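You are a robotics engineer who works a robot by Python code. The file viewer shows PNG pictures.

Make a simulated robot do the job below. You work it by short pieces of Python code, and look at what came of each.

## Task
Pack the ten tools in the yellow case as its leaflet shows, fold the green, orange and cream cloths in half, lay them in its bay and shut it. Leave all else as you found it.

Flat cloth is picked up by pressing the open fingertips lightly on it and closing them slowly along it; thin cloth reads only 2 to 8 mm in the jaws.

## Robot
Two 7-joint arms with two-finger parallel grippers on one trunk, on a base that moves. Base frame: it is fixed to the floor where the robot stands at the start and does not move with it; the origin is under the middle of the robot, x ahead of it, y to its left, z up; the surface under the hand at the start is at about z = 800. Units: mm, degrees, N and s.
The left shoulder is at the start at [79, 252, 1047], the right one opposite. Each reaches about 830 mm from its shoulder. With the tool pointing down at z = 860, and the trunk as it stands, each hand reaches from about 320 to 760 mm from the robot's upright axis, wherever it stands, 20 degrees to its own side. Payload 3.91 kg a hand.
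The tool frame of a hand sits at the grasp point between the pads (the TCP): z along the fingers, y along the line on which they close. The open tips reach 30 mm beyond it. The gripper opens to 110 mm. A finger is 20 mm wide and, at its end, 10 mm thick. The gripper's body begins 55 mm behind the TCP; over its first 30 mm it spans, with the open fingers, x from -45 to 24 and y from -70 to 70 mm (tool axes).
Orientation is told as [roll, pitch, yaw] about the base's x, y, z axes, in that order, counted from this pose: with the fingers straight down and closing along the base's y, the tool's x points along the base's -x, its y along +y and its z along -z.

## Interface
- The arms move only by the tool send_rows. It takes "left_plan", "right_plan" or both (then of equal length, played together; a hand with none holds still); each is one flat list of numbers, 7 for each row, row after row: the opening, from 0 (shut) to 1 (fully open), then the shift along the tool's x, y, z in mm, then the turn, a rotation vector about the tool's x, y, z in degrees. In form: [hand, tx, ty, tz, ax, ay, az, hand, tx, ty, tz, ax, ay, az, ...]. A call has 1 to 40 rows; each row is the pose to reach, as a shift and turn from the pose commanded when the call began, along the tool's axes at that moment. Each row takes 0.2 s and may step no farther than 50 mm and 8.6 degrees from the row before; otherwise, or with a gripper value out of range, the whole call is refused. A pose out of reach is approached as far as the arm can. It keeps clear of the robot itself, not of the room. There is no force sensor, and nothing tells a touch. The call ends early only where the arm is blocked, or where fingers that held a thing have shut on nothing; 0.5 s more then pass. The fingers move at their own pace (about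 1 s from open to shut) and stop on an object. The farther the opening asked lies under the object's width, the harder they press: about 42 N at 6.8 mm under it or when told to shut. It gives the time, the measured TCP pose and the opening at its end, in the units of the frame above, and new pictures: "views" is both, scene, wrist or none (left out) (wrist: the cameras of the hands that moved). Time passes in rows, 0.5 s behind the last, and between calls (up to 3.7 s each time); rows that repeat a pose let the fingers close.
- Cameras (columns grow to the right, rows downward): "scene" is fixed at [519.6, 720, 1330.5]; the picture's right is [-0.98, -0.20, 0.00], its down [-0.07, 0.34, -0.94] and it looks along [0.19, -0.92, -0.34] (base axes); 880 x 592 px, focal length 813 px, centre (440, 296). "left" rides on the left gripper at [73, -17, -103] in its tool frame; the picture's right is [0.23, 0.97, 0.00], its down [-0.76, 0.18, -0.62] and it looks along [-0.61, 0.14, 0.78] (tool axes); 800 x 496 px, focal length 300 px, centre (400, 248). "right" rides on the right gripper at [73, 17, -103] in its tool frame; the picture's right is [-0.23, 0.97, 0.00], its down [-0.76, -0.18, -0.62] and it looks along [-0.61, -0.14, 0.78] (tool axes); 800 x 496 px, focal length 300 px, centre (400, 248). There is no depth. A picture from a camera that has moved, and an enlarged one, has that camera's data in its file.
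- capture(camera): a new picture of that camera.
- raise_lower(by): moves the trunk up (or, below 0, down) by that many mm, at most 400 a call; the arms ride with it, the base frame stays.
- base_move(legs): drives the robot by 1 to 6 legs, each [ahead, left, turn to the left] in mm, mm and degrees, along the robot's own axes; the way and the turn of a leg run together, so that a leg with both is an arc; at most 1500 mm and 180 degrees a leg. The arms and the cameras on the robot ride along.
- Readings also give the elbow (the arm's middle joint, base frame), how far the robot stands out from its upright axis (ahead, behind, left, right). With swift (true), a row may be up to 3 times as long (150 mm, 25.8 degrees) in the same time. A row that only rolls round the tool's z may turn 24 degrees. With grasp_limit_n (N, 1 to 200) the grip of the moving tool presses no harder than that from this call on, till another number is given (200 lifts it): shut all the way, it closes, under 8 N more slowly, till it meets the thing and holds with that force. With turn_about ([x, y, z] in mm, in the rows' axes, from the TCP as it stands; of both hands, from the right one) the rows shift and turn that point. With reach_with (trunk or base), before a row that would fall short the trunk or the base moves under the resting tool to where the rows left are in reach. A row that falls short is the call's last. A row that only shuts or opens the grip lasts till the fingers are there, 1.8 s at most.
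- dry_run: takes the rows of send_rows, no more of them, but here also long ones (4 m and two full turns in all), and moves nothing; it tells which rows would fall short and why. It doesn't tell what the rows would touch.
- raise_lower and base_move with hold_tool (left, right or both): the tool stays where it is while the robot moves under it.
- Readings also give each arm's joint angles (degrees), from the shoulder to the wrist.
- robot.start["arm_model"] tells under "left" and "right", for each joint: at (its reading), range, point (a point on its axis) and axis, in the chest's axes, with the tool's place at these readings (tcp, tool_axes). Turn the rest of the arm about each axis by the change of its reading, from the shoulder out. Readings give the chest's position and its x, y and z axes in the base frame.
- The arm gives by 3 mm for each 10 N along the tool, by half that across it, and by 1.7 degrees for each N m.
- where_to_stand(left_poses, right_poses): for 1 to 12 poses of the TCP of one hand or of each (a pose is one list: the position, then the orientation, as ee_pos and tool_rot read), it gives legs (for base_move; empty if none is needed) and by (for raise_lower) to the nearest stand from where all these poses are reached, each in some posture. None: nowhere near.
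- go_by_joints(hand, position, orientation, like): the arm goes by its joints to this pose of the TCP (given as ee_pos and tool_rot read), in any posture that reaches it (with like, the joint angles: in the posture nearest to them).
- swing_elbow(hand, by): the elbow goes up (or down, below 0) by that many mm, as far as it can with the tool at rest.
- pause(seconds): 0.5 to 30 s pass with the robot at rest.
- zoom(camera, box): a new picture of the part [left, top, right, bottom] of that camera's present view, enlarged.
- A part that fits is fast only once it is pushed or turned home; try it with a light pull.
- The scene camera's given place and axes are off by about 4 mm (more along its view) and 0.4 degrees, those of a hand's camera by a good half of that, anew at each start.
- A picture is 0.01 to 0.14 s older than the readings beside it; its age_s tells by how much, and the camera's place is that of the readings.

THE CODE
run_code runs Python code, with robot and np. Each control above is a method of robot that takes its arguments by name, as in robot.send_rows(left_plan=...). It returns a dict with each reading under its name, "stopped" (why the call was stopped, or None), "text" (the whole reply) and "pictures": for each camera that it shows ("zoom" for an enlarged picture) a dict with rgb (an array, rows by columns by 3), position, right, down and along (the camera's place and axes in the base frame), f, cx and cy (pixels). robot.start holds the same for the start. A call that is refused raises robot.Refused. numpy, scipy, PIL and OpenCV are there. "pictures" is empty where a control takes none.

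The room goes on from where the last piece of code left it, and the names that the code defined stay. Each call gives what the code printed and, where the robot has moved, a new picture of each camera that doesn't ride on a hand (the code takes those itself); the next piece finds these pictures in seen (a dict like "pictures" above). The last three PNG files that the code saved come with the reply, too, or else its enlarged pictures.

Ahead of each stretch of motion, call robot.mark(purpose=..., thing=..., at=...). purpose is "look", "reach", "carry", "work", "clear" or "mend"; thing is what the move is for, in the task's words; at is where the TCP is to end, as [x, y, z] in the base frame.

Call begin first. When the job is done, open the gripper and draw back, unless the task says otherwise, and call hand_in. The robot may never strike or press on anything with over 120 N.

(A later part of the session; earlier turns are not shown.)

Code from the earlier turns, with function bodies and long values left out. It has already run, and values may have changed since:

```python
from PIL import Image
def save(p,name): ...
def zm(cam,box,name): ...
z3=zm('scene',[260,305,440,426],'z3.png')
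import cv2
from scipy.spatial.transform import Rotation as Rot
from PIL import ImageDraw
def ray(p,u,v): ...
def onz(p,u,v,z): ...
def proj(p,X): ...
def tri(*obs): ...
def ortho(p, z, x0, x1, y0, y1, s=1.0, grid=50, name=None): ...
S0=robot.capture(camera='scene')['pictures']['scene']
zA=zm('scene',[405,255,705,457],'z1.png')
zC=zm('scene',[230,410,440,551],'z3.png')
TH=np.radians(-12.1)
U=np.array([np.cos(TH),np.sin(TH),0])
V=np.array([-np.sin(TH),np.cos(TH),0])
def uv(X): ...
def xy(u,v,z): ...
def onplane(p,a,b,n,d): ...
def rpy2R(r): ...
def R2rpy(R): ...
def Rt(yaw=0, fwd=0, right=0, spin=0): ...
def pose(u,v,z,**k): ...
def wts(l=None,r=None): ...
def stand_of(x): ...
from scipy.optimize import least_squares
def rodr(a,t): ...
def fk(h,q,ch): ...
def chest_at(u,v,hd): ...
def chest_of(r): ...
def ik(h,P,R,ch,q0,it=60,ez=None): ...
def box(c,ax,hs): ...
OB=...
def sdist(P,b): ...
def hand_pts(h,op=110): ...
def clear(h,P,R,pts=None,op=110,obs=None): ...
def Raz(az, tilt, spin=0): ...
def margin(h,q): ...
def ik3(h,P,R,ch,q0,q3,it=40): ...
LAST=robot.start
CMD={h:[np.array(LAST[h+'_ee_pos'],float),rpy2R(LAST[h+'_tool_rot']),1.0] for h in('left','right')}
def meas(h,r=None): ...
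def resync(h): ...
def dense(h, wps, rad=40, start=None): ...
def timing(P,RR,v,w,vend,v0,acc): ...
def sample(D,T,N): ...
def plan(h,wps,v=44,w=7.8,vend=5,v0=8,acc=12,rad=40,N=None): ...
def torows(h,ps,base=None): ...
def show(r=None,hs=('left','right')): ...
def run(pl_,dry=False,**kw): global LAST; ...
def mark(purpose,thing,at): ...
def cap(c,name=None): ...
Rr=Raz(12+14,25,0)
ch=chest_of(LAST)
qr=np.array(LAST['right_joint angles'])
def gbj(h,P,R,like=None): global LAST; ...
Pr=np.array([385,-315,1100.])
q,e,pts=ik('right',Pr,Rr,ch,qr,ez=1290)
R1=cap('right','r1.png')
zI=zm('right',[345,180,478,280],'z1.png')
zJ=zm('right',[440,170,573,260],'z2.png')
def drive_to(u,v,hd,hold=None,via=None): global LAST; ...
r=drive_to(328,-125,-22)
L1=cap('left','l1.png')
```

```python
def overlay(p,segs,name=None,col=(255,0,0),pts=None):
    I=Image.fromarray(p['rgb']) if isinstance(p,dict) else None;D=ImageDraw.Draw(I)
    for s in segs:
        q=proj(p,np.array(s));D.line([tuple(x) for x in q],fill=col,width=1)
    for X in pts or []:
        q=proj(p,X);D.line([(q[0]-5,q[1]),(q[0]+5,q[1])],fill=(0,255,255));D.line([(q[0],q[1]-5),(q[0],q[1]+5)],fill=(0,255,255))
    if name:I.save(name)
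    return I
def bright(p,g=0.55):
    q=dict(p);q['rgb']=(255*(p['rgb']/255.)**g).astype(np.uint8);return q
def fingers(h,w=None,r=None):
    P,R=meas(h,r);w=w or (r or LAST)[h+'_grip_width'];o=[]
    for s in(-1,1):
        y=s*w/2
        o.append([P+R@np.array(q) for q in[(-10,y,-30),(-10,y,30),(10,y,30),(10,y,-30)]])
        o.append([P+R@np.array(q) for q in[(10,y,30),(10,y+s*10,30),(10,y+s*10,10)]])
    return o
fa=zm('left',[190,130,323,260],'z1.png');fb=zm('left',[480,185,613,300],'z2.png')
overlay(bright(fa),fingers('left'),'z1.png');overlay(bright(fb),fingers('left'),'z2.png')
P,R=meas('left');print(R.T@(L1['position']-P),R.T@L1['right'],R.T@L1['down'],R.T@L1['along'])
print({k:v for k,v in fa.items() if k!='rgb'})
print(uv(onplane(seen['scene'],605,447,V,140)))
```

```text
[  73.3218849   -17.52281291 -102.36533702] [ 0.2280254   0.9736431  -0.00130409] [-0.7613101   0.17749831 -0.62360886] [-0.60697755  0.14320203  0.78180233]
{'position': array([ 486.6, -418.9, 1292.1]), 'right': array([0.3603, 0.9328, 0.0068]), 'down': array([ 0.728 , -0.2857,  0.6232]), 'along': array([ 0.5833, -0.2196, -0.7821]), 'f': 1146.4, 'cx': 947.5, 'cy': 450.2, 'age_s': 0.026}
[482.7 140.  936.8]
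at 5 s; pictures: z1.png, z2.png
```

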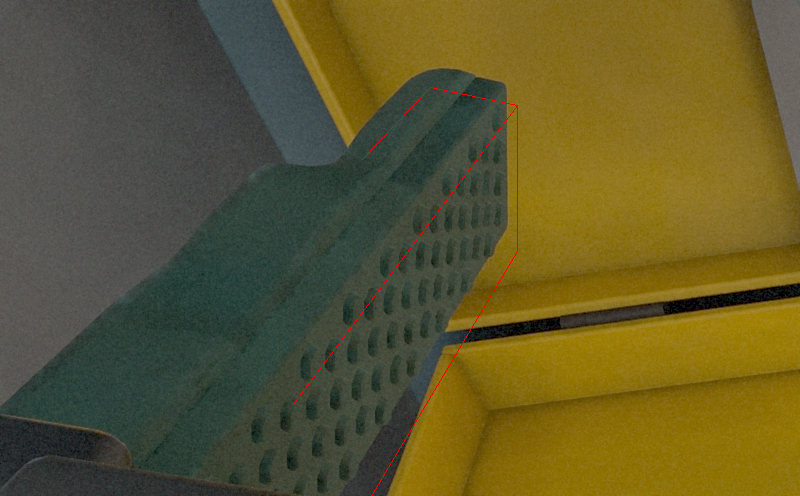

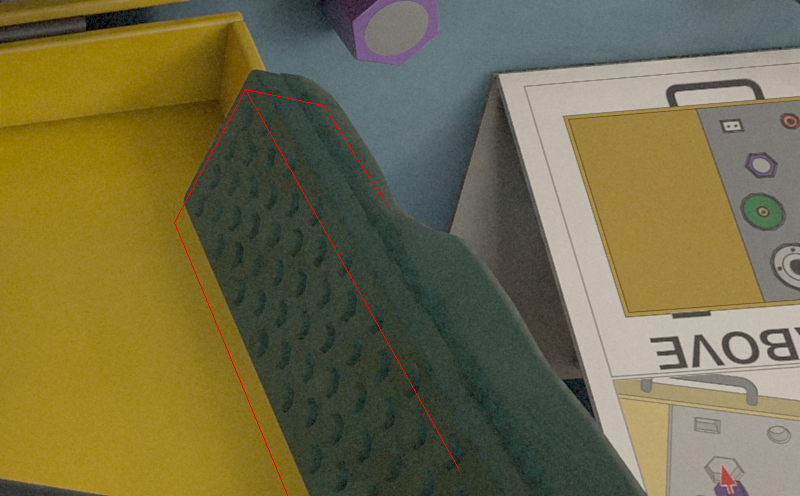

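```python
CAL={'left':np.zeros(6),'right':np.zeros(6),'scene':np.zeros(6)}
def fix(p,c,d=None):
    d=CAL[c] if d is None else d
    A=np.array([p['right'],p['down'],p['along']],float).T;uu,_,vv=np.linalg.svd(A);A=uu@vv
    q=dict(p);q['position']=np.array(p['position'])+A@d[:3];B=A@Rot.from_rotvec(np.radians(d[3:])).as_matrix()
    q['right'],q['down'],q['along']=B.T;return q
def linedist(a,b,p):
    t=(b-a)/np.linalg.norm(b-a);return (p-a)[0]*t[1]-(p-a)[1]*t[0]
def calfit(h,ptsobs,lineobs,r=None):
    P,R=meas(h,r)
    def res(d):
        o=[]
        for p,X,q in ptsobs:o+=list((proj(fix(p,h,d),P+R@np.array(X))-q)/2.0)
        for p,X0,X1,q in lineobs:
            pp=fix(p,h,d);o.append(linedist(proj(pp,P+R@np.array(X0)),proj(pp,P+R@np.array(X1)),np.array(q))/3)
        return np.r_[o,d[:3]/2.0,d[3:]/0.2]
    s=least_squares(res,np.zeros(6));print(s.x.round(2),s.fun.round(1));return s.x
w=55.1
CAL['left']=calfit('left',[(fa,(10,-w,30),(507,83)),(fa,(-10,-w,30),(506,229)),(fb,(10,w,30),(253,69)),(fb,(-10,w,30),(183,201))],[(fb,(-10,w,30),(-10,w,-10),(307,496))])
overlay(bright(fix(fa,'left')),fingers('left'),'z1.png');overlay(bright(fix(fb,'left')),fingers('left'),'z2.png')
```

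```text
[ 0.09  1.86  2.92 -0.1  -0.    0.08] [-0.1 -1.1  0.9  1.1  0.5 -1.3 -1.   1.5  0.2  0.   0.9  1.5 -0.5 -0.
  0.4]
at 5 s; pictures: z1.png, z2.png
```

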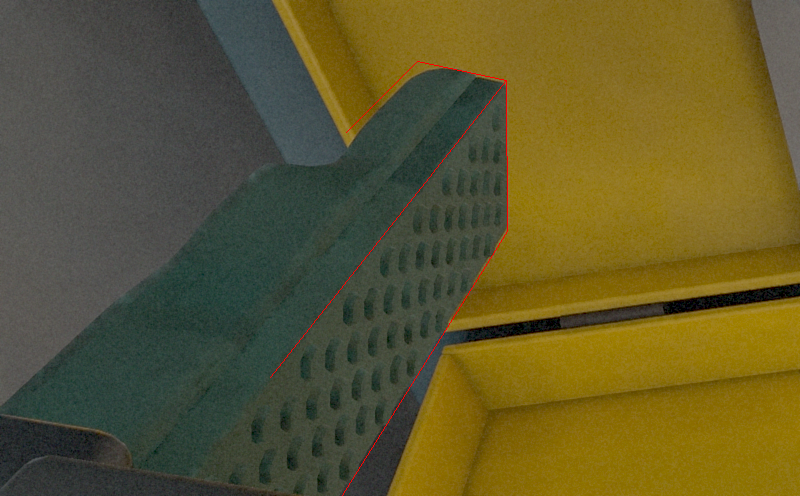

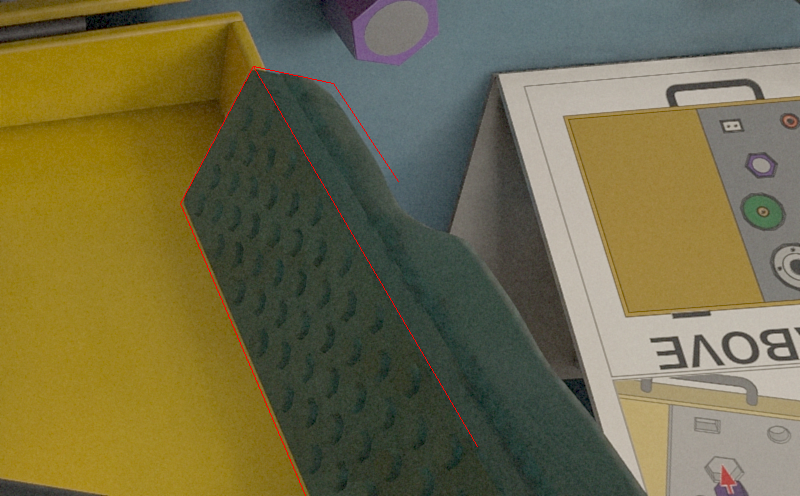

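```python
def zc(c,box,name=None):
    z=fix(robot.zoom(camera=c,box=[int(b) for b in box])['pictures']['zoom'],c)
    if name:save(z,name)
    return z
def cp(c,name=None):return fix(cap(c,name),c)
def orth(p,z,u0,u1,v0,v1,s=2.0,grid=20,name=None,g=1):
    us=u1-np.arange(int((u1-u0)*s))/s;vs=v1-np.arange(int((v1-v0)*s))/s
    Vv,Uu=np.meshgrid(vs,us);P=Uu[...,None]*U+Vv[...,None]*V+np.array([0,0,z])
    q=proj(p,P).astype(np.float32)-0.5;q[((P-np.array(p['position']))@np.array(p['along']))<1]=-10
    im=cv2.remap(bright(p,g)['rgb'],q[...,0],q[...,1],cv2.INTER_CUBIC)
    I=Image.fromarray(im);D=ImageDraw.Draw(I,'RGBA')
    if grid:
        for x in np.arange(np.ceil(u0/grid)*grid,u1,grid):
            r=(u1-x)*s;D.line([(0,r),(I.width,r)],fill=(255,255,255,50));D.text((2,r),str(int(x)),fill=(0,255,255,255))
        for y in np.arange(np.ceil(v0/grid)*grid,v1,grid):
            c=(v1-y)*s;D.line([(c,0),(c,I.height)],fill=(255,255,255,50));D.text((c+1,2),str(int(y)),fill=(0,255,255,255))
    if name:I.save(name)
    return I
LF=zc('left',[300,0,560,210],'z1.png');LT=zc('left',[510,80,800,230],'z2.png')
orth(LF,821,530,840,-410,-140,3,name='a.png',g=.7)
```

```text
at 5 s; pictures: z1.png, z2.png, a.png
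```

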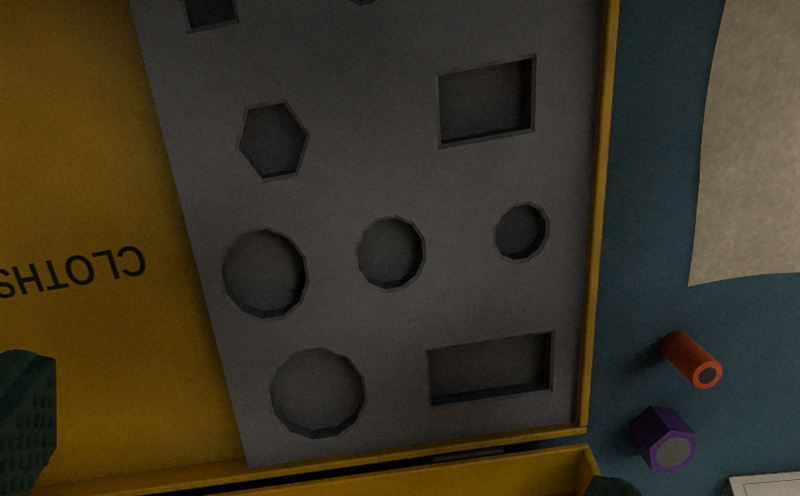

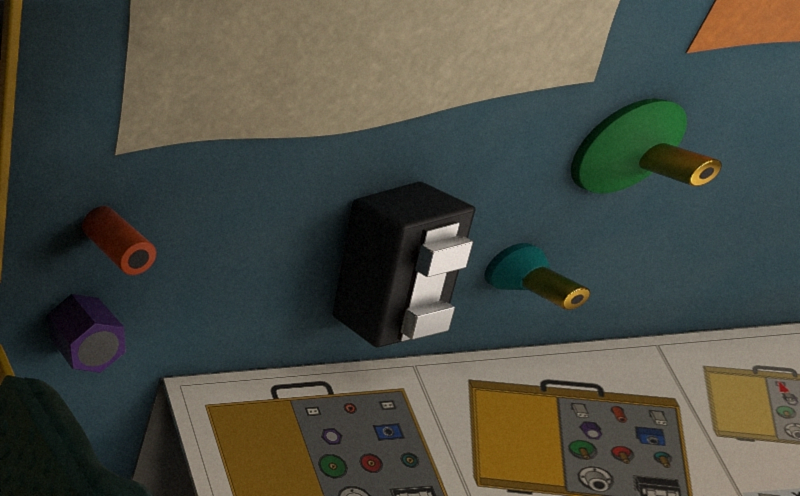

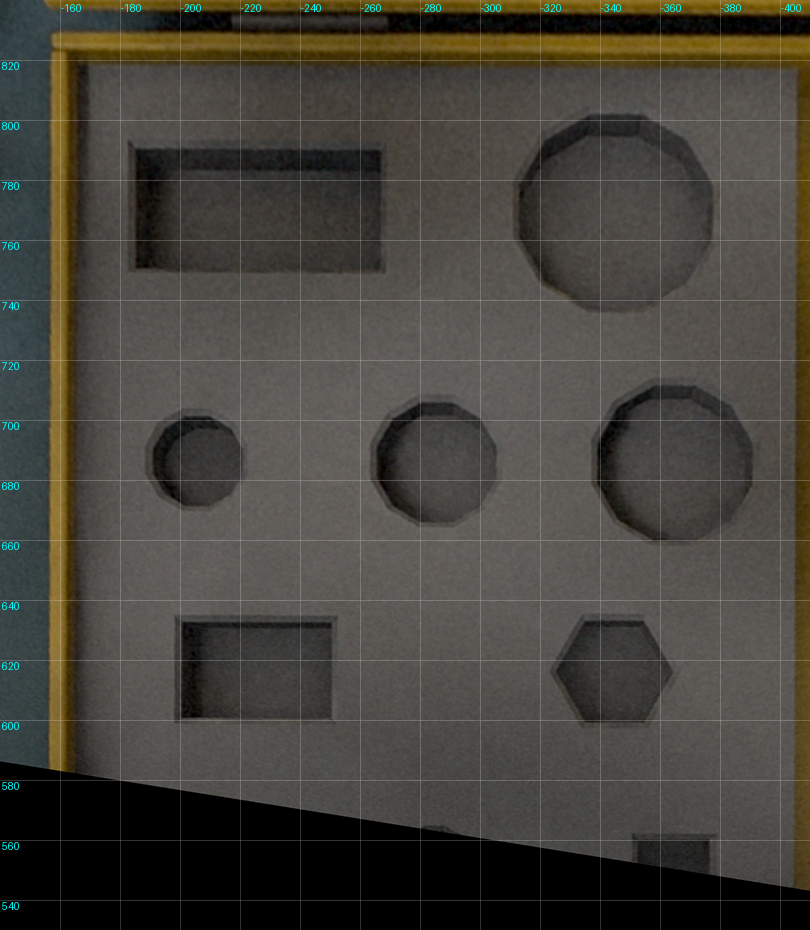

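```python
def T(name,*obs):
    X,r=tri(*obs);print(name,uv(X),r);return X
T('teal top',(LT,576,298),(zC,160,218),(zJ,424,347))
T('teal top LS',(LT,576,298),(zC,160,218))
T('green top',(LT,705,173),(zC,306,337))
T('orange top',(LT,138,259),(zA,51,352),(zI,411,165))
T('orange top LS',(LT,138,259),(zA,51,352))
T('hex top',(LT,97,348),(z3,603,346),(zI,349,216))
T('blk metal1',(LT,473,241),(zC,485,84),(zJ,319,289))
T('blk metal2',(LT,450,328),(zC,301,60),(zJ,277,365))
T('leaflet BR',(LT,163,378),(z3,333,521),(zI,441,215))
T('cream BL',(LT,595,81),(zC,528,453))
T('cream BR',(LT,116,155),(zA,124,482))
L1f=fix(L1,'left')
print('blk bottom',[uv(onz(LT,*q,797)) for q in[(352,198),(419,182),(333,313)]])
ov=[]
for k in ('lidback','lidL','lidT','leaflet','tab'):
    c,A,hs=OB[k]
    import itertools
    cs=[c+A@(hs*np.array(s)) for s in itertools.product((-1,1),repeat=3)]
    for i in range(8):
        for j in (1,2,4):
            if i^j>i:ov.append([cs[i],cs[i^j]])
OV=ov
overlay(L1f,ov,'a.png');overlay(R1,ov,'b.png');overlay(S0,ov,'c.png')
```

```text
teal top [850.9 164.9 845. ] [0.8, 0.9, 0.4]
teal top LS [850.7 165.2 845.1] [0.8, 0.8]
green top [784.6 197.4 845.1] [1.0, 1.0]
orange top [781.1 -93.  853.3] [1.4, 2.2, 1.6]
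orange top LS [781.2 -93.8 852.2] [1.5, 1.5]
hex top [844.  -99.8 837.2] [1.5, 1.9, 1.9]
blk metal1 [798.7  82.5 854.6] [1.6, 1.1, 0.5]
blk metal2 [852.6  92.5 855.4] [1.4, 0.9, 1.2]
leaflet BR [897.2 -36.6 800.5] [0.7, 1.8, 1.1]
cream BL [743.5 161.2 798.9] [1.4, 1.4]
cream BR [742.5 -89.  795.2] [1.8, 1.8]
blk bottom [array([791.6,  53.1, 797. ]), array([788.,  89., 797.]), array([868.2,  65.3, 797. ])]
at 5 s; pictures: a.png, b.png, c.png
```

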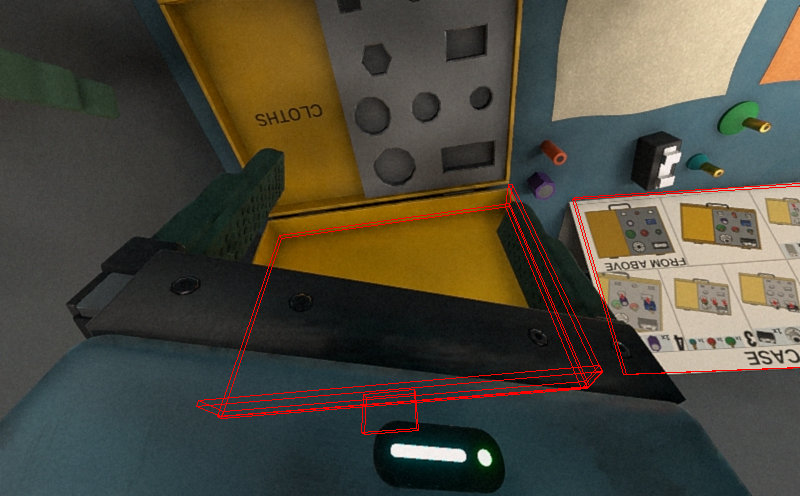

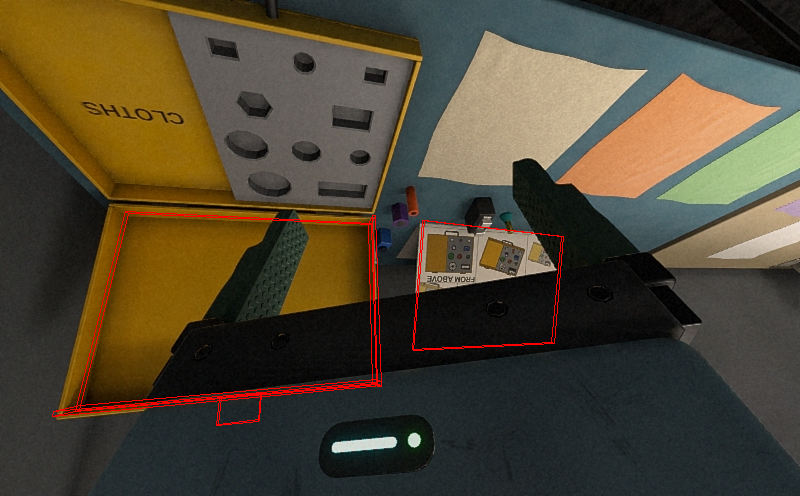

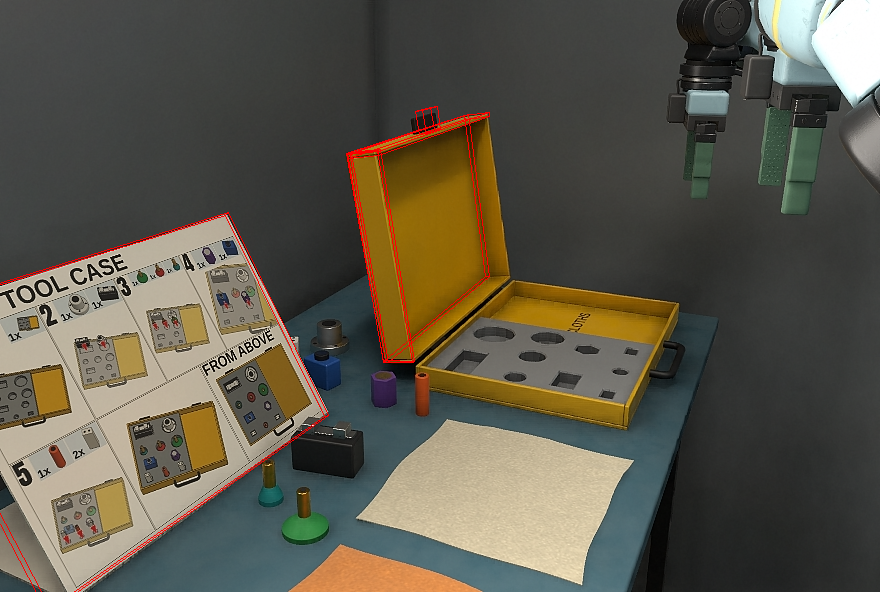

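```python
def check(h,ps,q=None,verbose=False,q3=None,obs=None):
    ch=chest_of(LAST);q=np.array(LAST[h+'_joint angles']) if q is None else q;out=[]
    for i,(P,R,o) in enumerate(ps):
        if q3 is None:q,e,pts=ik(h,P,R,ch,q)
        else:q,e,pts=ik3(h,P,R,ch,q,q3)
        c=clear(h,P,R,pts,op=o*110,obs=obs);out.append((c,i,round(e,1),margin(h,q)))
        if verbose:print(i,uv(P),c,round(e,1),q.round().astype(int),uv(pts[3]))
    print('rows',len(ps),'min clear',min(out)[:2],'max err',max(o[2] for o in out),'min margin',min(o[3] for o in out),'end q',q.round().astype(int).tolist(),'elbow',uv(pts[3]))
    return q
p1=plan('left',[(xy(755,-115,1120),Rt(yaw=-3),110)],vend=12)
check('left',p1);print(run({'left':p1},dry=True))
mark('reach','the black block',xy(828,77,851))
run({'left':p1})
L2=cp('left','l1.png')
```

```text
rows 8 min clear ((82, 'lidL'), 7) max err 0.0 min margin 2 end q [149, 40, -73, 110, -57, 113, -80] elbow [ 792.1  161.  1176.7]
every row is in reach
left uv [ 755.3 -114.8 1119.8] err [ 0.4  0.1 -0.2] 0.24 grip 110.2 q [149, 40, -73, 110, -57, 113, -80] elbow [ 792.9  160.9 1175.9]
at 7 s; pictures: scene, l1.png
```

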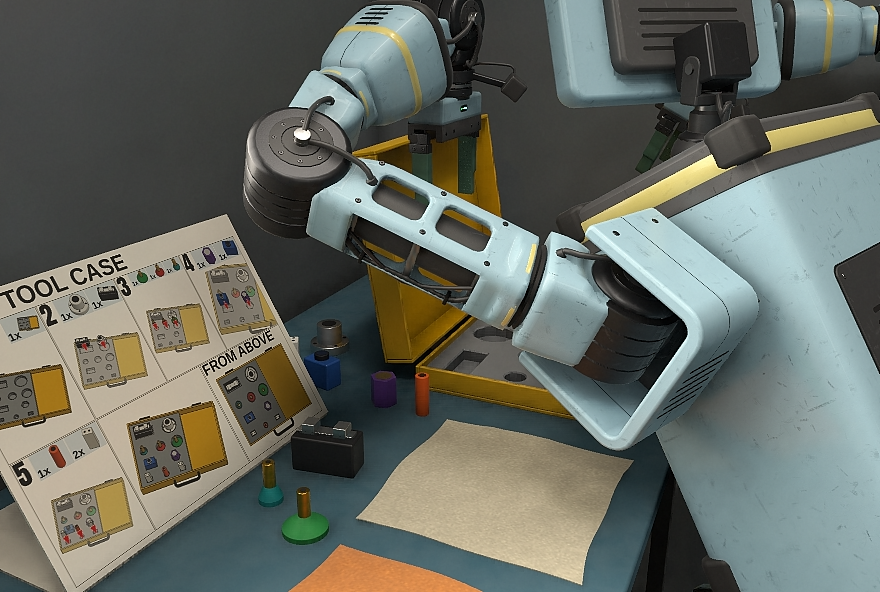

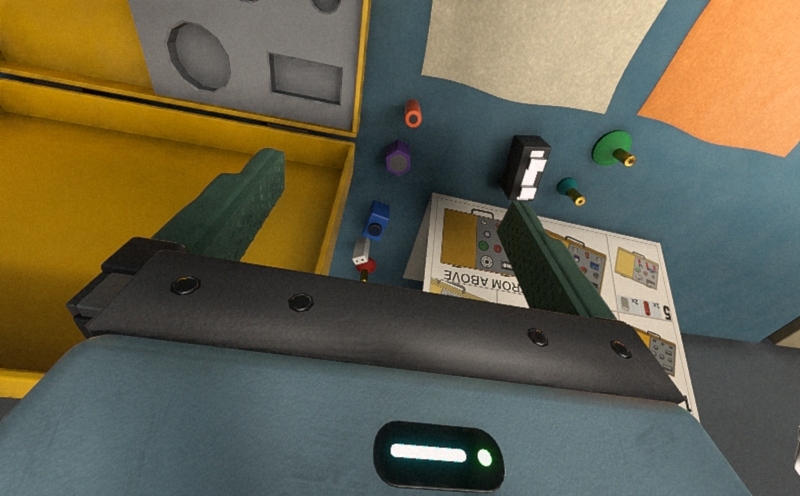

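```python
LG=zc('left',[305,190,438,300],'z1.png');LH=zc('left',[370,85,660,225])
save(bright(LG,.7),'z1.png')
SA=zc('scene',[220,0,580,260])
def skel(h,r=None):
    r=r or LAST;p,Rc,pts,axs=fk(h,r[h+'_joint angles'],chest_of(r));return pts,axs,p
pts,axs,p=skel('left')
I=overlay(SA,[[pts[1],pts[3],pts[5],p]],pts=list(pts));D=ImageDraw.Draw(I)
for X,rr in [(pts[5],58),(pts[3],60)]+[(pts[5]+(pts[3]-pts[5])*s,52) for s in(.2,.4,.6)]:
    c=proj(SA,X);k=SA['f']*rr/((X-SA['position'])@SA['along']);D.ellipse([c[0]-k,c[1]-k,c[0]+k,c[1]+k],outline=(0,255,0))
I.save('z2.png')
SB=zc('scene',[250,290,400,400]);save(bright(SB,.7),'z3.png')
```

```text
at 7 s; pictures: z1.png, z2.png, z3.png
```

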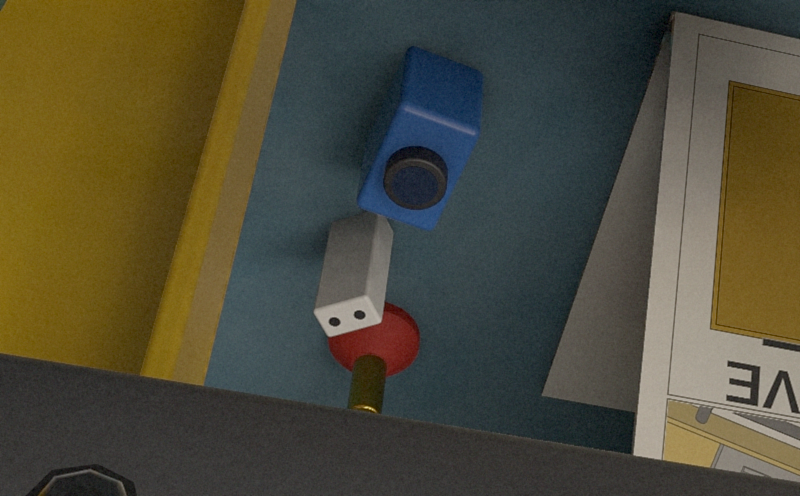

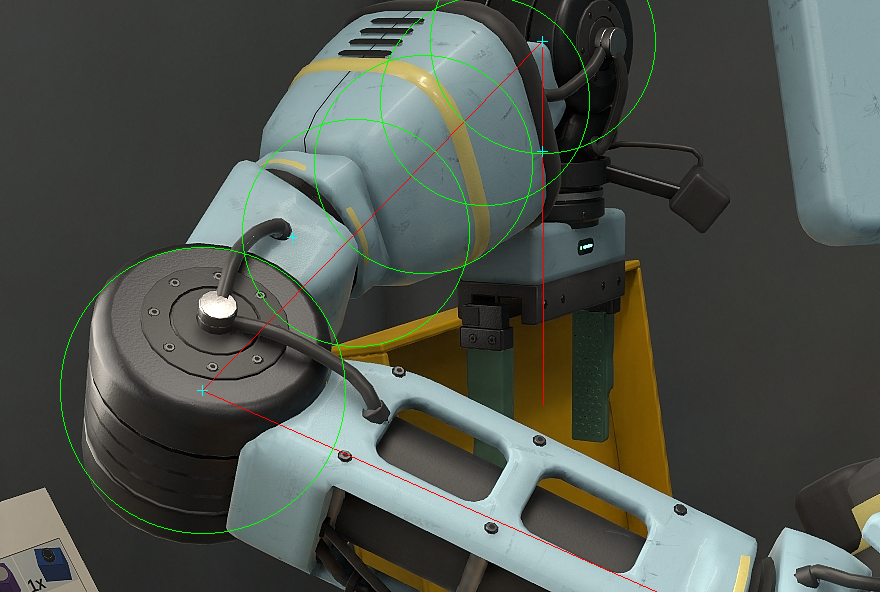

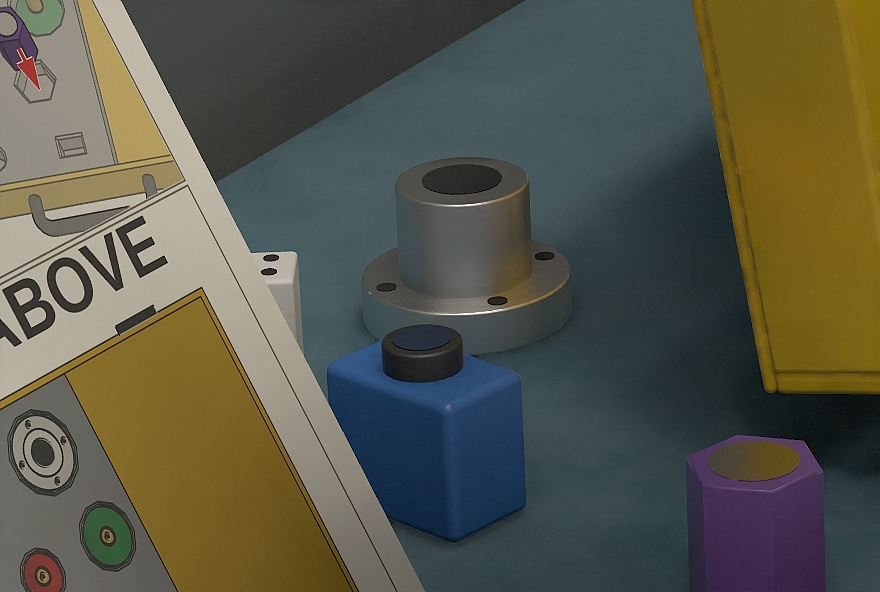

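```python
T('white1 h1',(LG,334,321),(SB,270,257));T('white1 h2',(LG,359,315),(SB,269,271))
T('blue cap',(LG,415,184),(SB,422,337));T('blue top corner',(LG,479,133),(SB,449,405))
print('red',uv(onz(LG,374,340,803)))
print('flange',uv(onz(SB,467,311,797)),[uv(onz(SB,462,179,z)) for z in(840,843,846)])
print('leaflet plate',uv(onz(LG,542,396,799)),uv(onz(LG,674,12,800)))
def clear(h,P,R,pts=None,op=110,obs=None):
    H=hand_pts(h,op);X=P+H[:,:3]@R.T;r=H[:,3]
    if pts is not None:
        s=np.linspace(0,1,11)[:,None]
        X=np.vstack([X,pts[5]+(pts[3]-pts[5])*s,pts[3]+(pts[1]-pts[3])*s]);r=np.r_[r,[52,62,70,70,68,60,50,50,50,58,66],np.full(11,60)]
    d={k:float((sdist(X,b)-r).min()) for k,b in (obs or OB).items()};k=min(d,key=d.get)
    return round(d[k]),k
save(LH,'z1.png')
Rb=Rt(yaw=9)
p1=plan('left',[(xy(826,77,925),Rb,62)],v0=12)
check('left',p1)
run({'left':p1})
L3=cp('left','l1.png')
```

```text
white1 h1 [1015.5 -138.7  849.2] [0.1, 0.1]
white1 h2 [1010.5 -130.1  849.3] [0.5, 0.5]
blue cap [ 953.1 -117.3  844.5] [0.2, 0.2]
blue top corner [934.1 -98.5 835.9] [0.6, 0.6]
red [1064.2 -122.7  803. ]
flange [1008.7 -230.   797. ] [array([1008.3, -230.4,  840. ]), array([1004.3, -224. ,  843. ]), array([1000.4, -217.6,  846. ])]
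leaflet plate [1087.6  -47.6  799. ] [896.9 -36.7 800. ]
rows 9 min clear ((54, 'lidL'), 2) max err 0.0 min margin 3 end q [127, 82, -81, 128, -82, 100, -102] elbow [ 691.2  348.8 1057.9]
left uv [825.7  77.9 924.4] err [-0.1  1.  -0.6] 0.17 grip 60.8 q [128, 82, -82, 128, -82, 100, -102] elbow [ 690.2  349.3 1058.1]
at 10 s; pictures: scene, z1.png, l1.png
```

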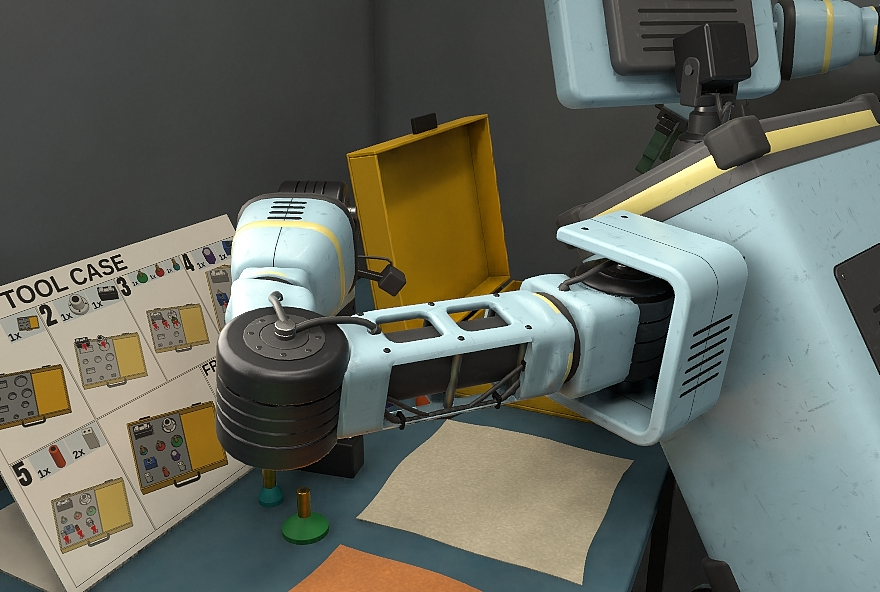

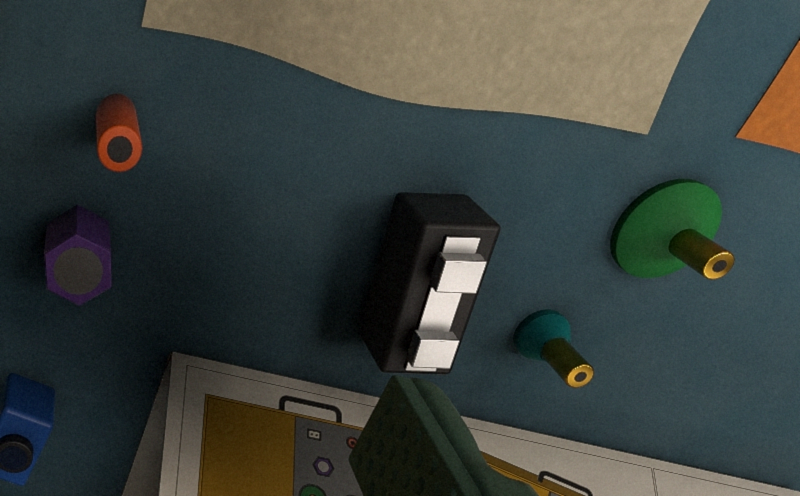

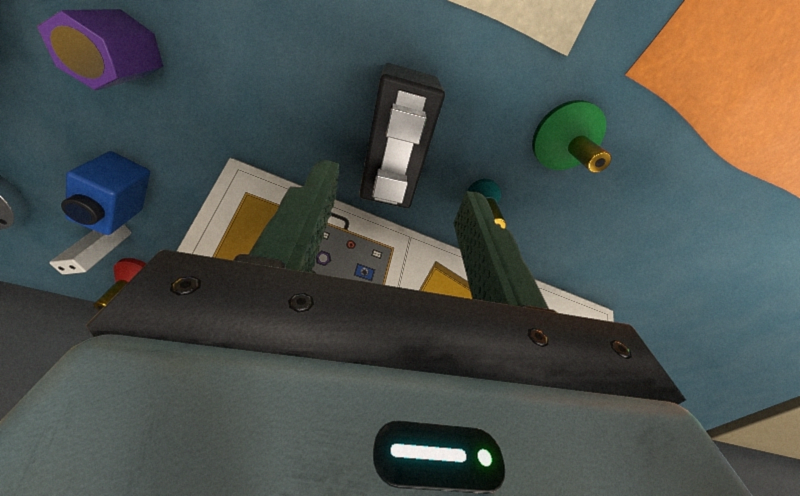

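```python
B1=zc('left',[300,50,500,220]);save(bright(B1,.6),'z1.png')
r_b=LAST
fa2=robot.zoom(camera='left',box=[260,150,393,250])['pictures']['zoom'];fb2=robot.zoom(camera='left',box=[420,180,553,280])['pictures']['zoom']
overlay(bright(fix(fa2,'left')),fingers('left'),'z2.png');overlay(bright(fix(fb2,'left')),fingers('left'),'z3.png')
```

```text
at 10 s; pictures: z1.png, z2.png, z3.png
```

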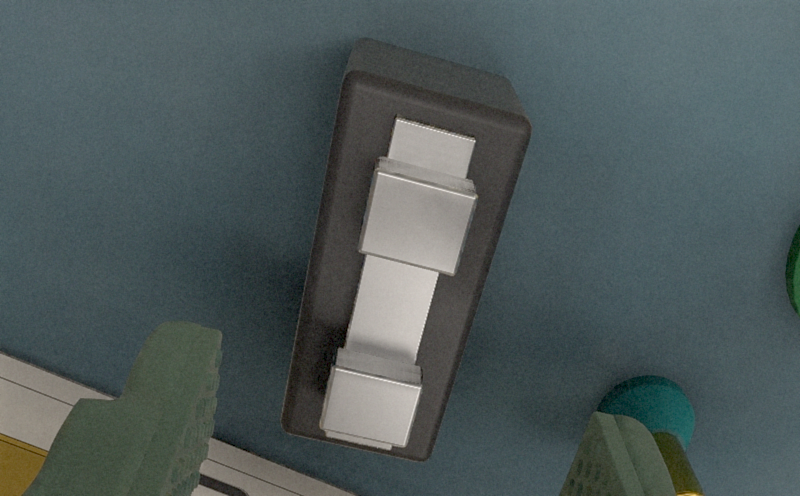

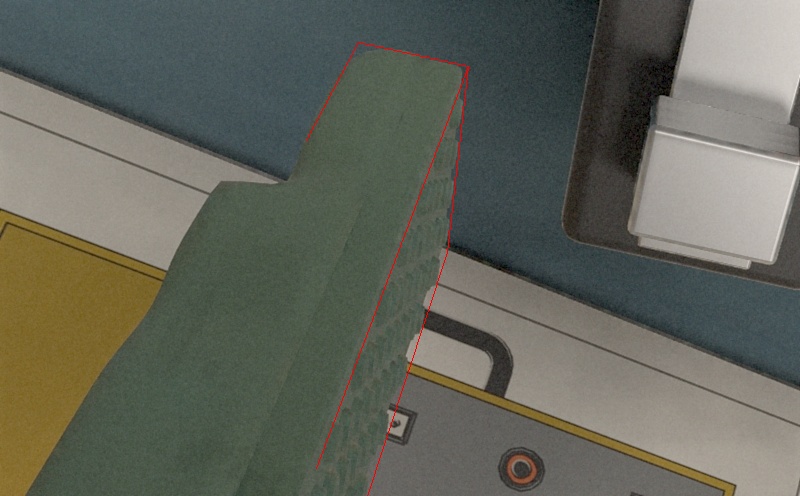

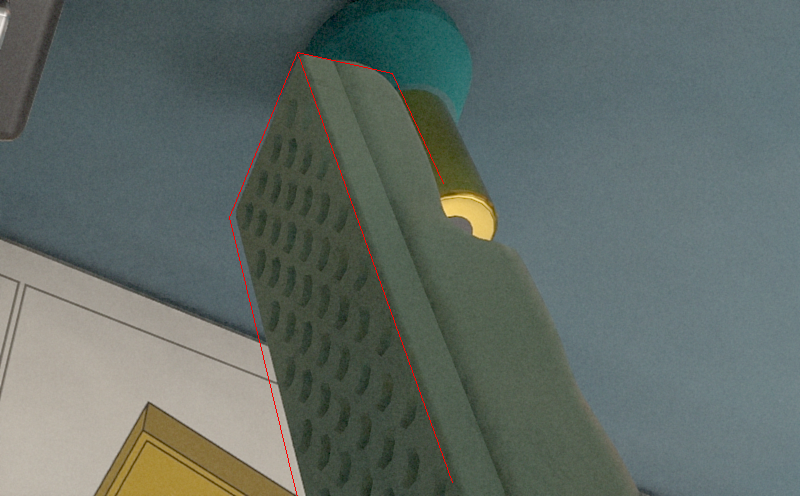

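```python
T('m1',(B1,476,196),(LH,487,261));T('m2',(B1,376,170),(LH,440,260));T('m3',(B1,406,446),(LH,451,368));T('m4',(B1,321,428),(LH,410,367))
L3z=zc('left',[480,30,700,200]);save(L3z,'z2.png')
orth(B1,841,770,890,30,130,7,grid=10,name='a.png',g=.6)
```

```text
m1 [796.6  80.4 858.6] [0.9, 0.9]
m2 [801.4  62.5 852.2] [1.5, 1.5]
m3 [851.   89.4 856.7] [1.5, 1.5]
m4 [855.6  70.9 853.4] [1.5, 1.5]
at 10 s; pictures: z2.png, a.png
```

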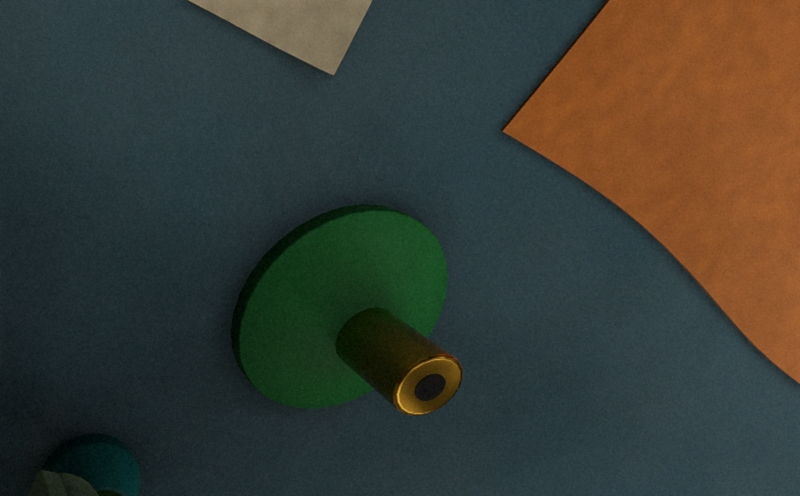

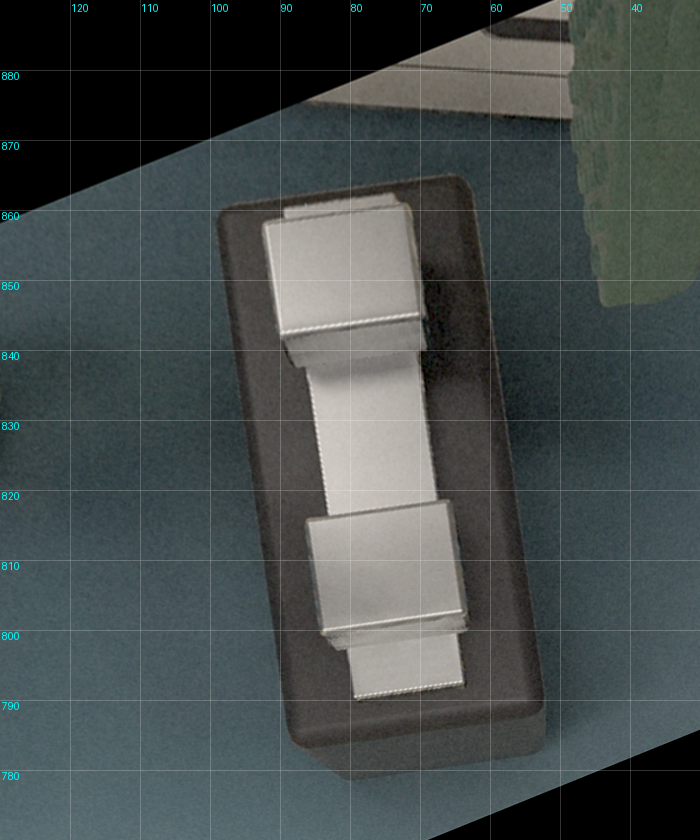

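```python
def grip(h,w,n=1,**kw):
    hs=[h] if isinstance(h,str) else h
    return run({k:[(CMD[k][0],CMD[k][1],w/110)]*n for k in hs},**kw)
def withgrip(ps,w):return ps+[(ps[-1][0],ps[-1][1],w/110)]
Rb=Rt(yaw=7.9)
p1=plan('left',[(xy(824.3,75.8,885),Rb,56),(xy(824.3,75.8,851.5),Rb,56)],v=30,vend=3)
p1=p1+[p1[-1]]
run({'left':withgrip(p1,0)})
B2=zc('left',[300,100,520,300]);save(bright(B2,.6),'z1.png');r_b2=LAST
orth(B2,841,770,890,30,130,7,grid=10,name='a.png',g=.6)
```

```text
left uv [823.9  75.8 851.7] err [-0.4  0.1  0.2] 0.25 grip 37.4 q [119, 82, -86, 129, -91, 90, -103] elbow [ 687.5  351.8 1043. ]
at 12 s; pictures: scene, z1.png, a.png
```

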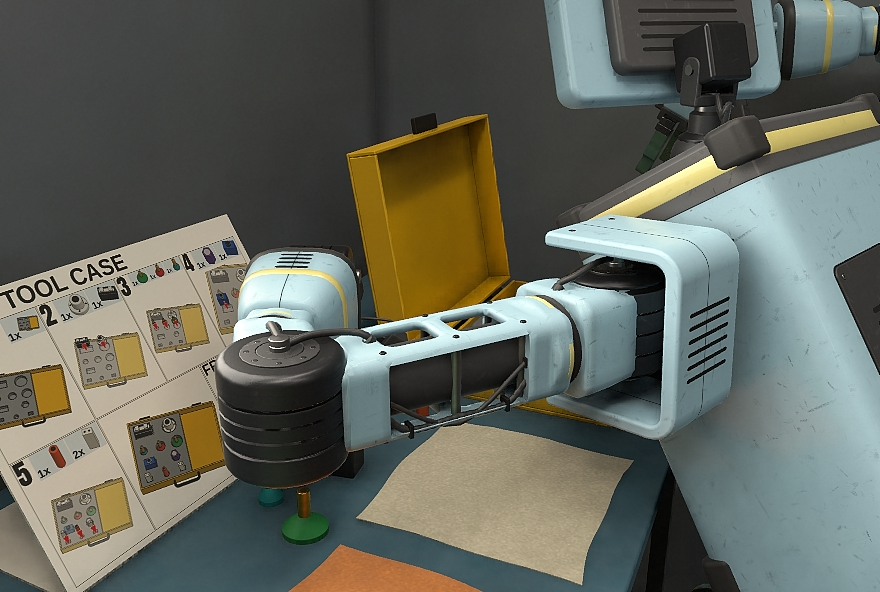

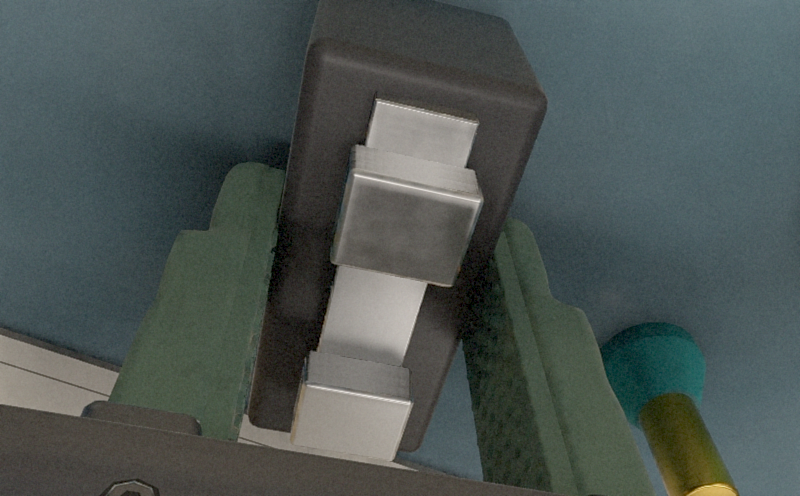

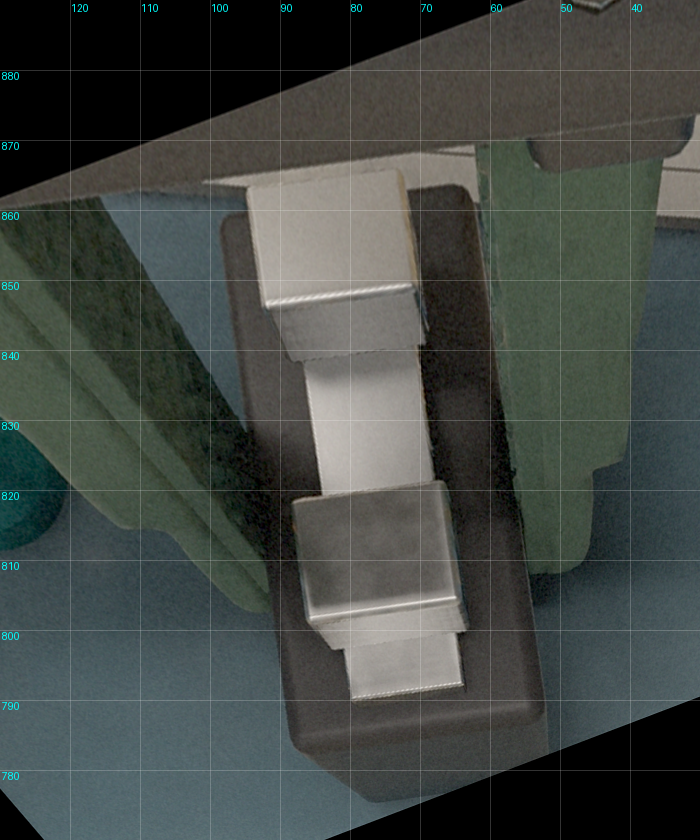

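```python
Rp=Rt(yaw=90)
p1=plan('left',[(xy(824,76,900),Rb),(xy(790,40,945),Rt(yaw=20)),(xy(728,-120,940),Rt(yaw=65)),(xy(745,-222,925),Rp),(xy(771,-225.5,888),Rp)],w=8.3,rad=45)
check('left',[(P,R,.35) for P,R,o in p1])
mark('carry','the black block',xy(771,-225.5,857))
run({'left':p1})
C1=zc('left',[250,0,560,260]);save(bright(C1,.6),'z1.png')
orth(C1,821,730,820,-290,-160,6,grid=10,name='a.png',g=.6)
```

```text
rows 15 min clear ((6, 'lidL'), 14) max err 0.0 min margin 9 end q [128, 27, -90, 111, -85, 90, 16] elbow [ 828.4   77.7 1074.6]
left uv [ 771.  -225.2  887.9] err [ 0.1  0.3 -0.1] 0.14 grip 37.4 q [131, 27, -94, 111, -83, 87, 16] elbow [ 827.    78.1 1088.1]
at 15 s; pictures: scene, z1.png, a.png
```

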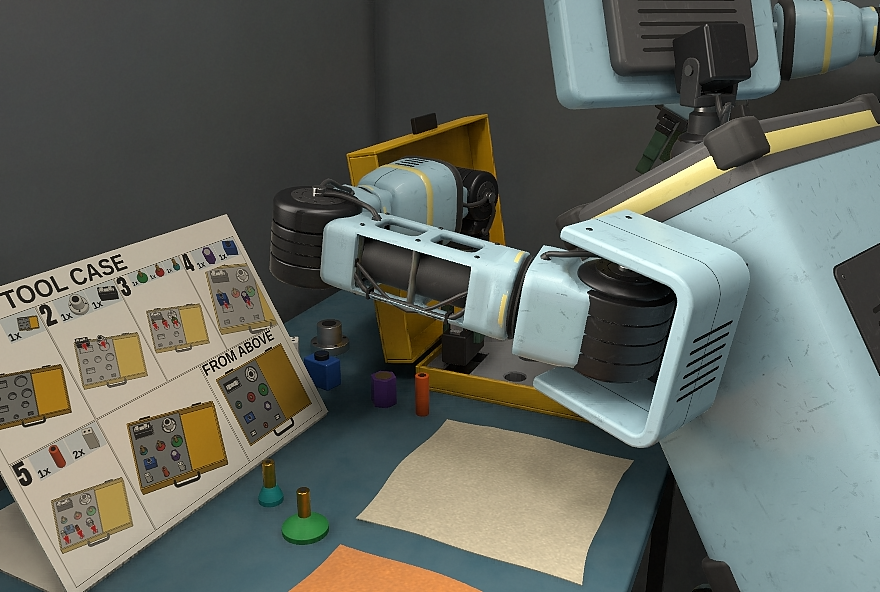

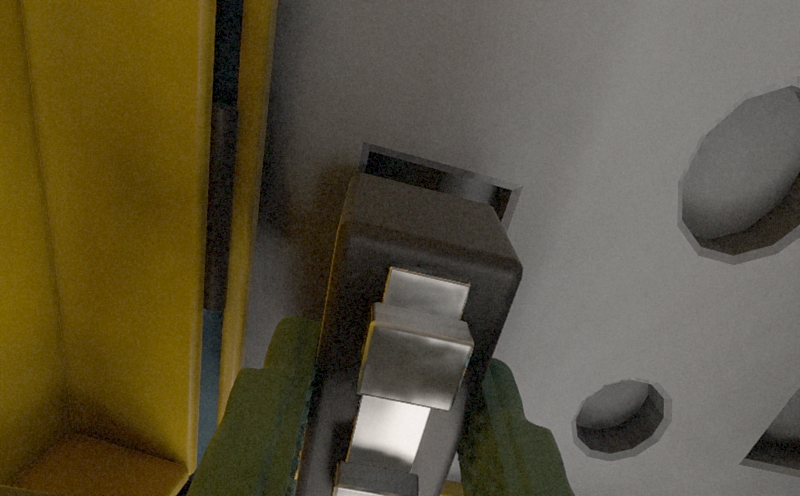

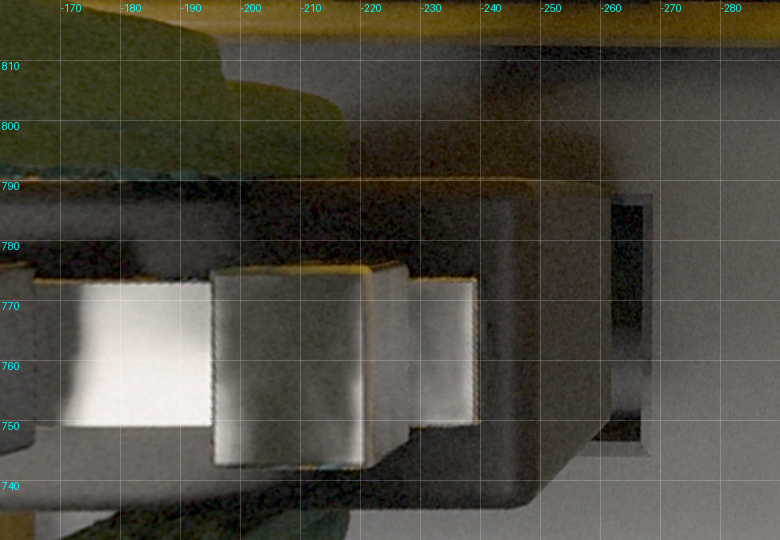

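```python
C2=zc('left',[400,0,800,248]);save(bright(C2,.6),'z1.png')
orth(C2,821,560,800,-340,-170,5,grid=10,name='a.png',g=.6)
SC=zc('scene',[400,290,550,391]);save(bright(SC,.6),'z2.png')
```

```text
at 15 s; pictures: z1.png, a.png, z2.png
```

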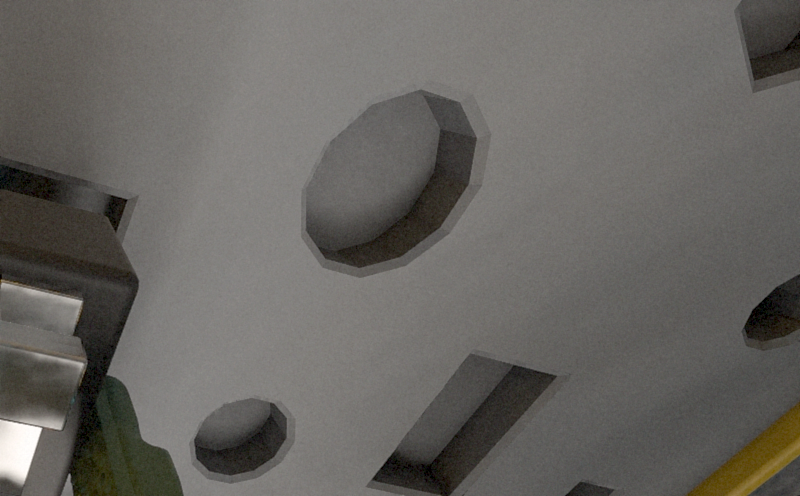

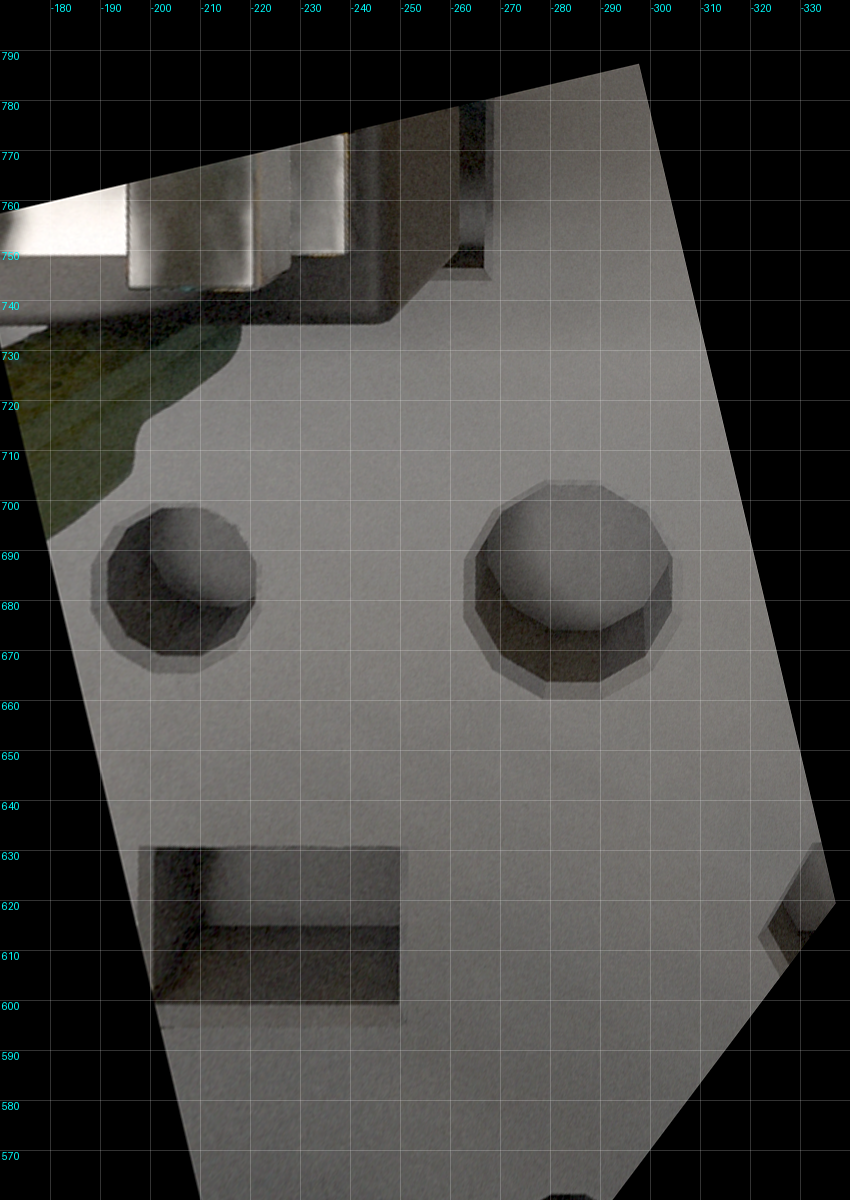

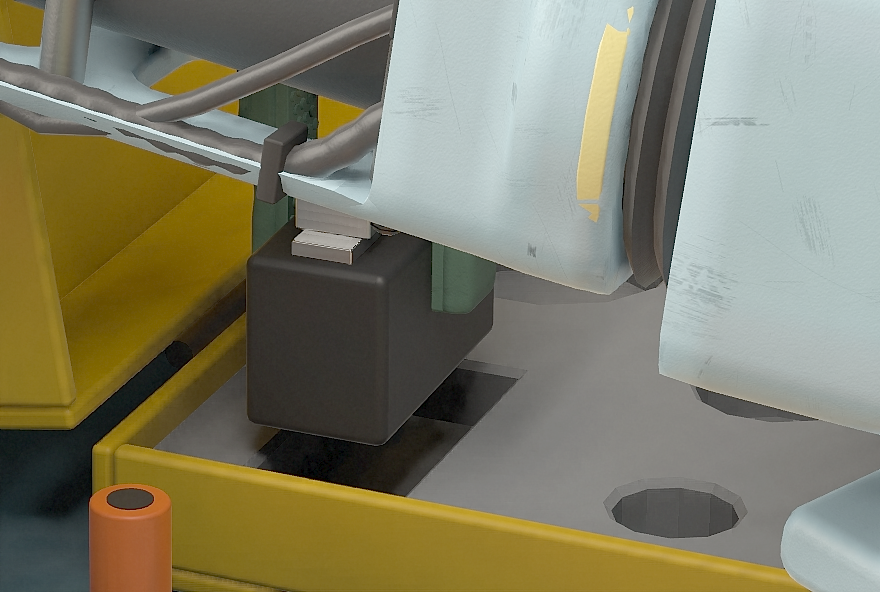

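```python
p1=plan('left',[(xy(765.7,-225.5,880),Rp),(xy(765.7,-225.5,856),Rp)],v=9,vend=3,v0=4,rad=4)
run({'left':p1})
C3=zc('left',[250,0,560,260]);save(bright(C3,.6),'z1.png')
SC=zc('scene',[400,290,550,391]);save(bright(SC,.6),'z2.png')
orth(C3,819.5,730,820,-290,-160,6,grid=10,name='a.png',g=.6)
```

```text
left uv [ 765.8 -225.7  859.1] err [ 0.1 -0.2  3.1] 0.5 grip 37.4 q [129, 27, -96, 112, -87, 86, 17] elbow [ 828.8   74.5 1072.8]
at 16 s; pictures: scene, z1.png, z2.png, a.png
```

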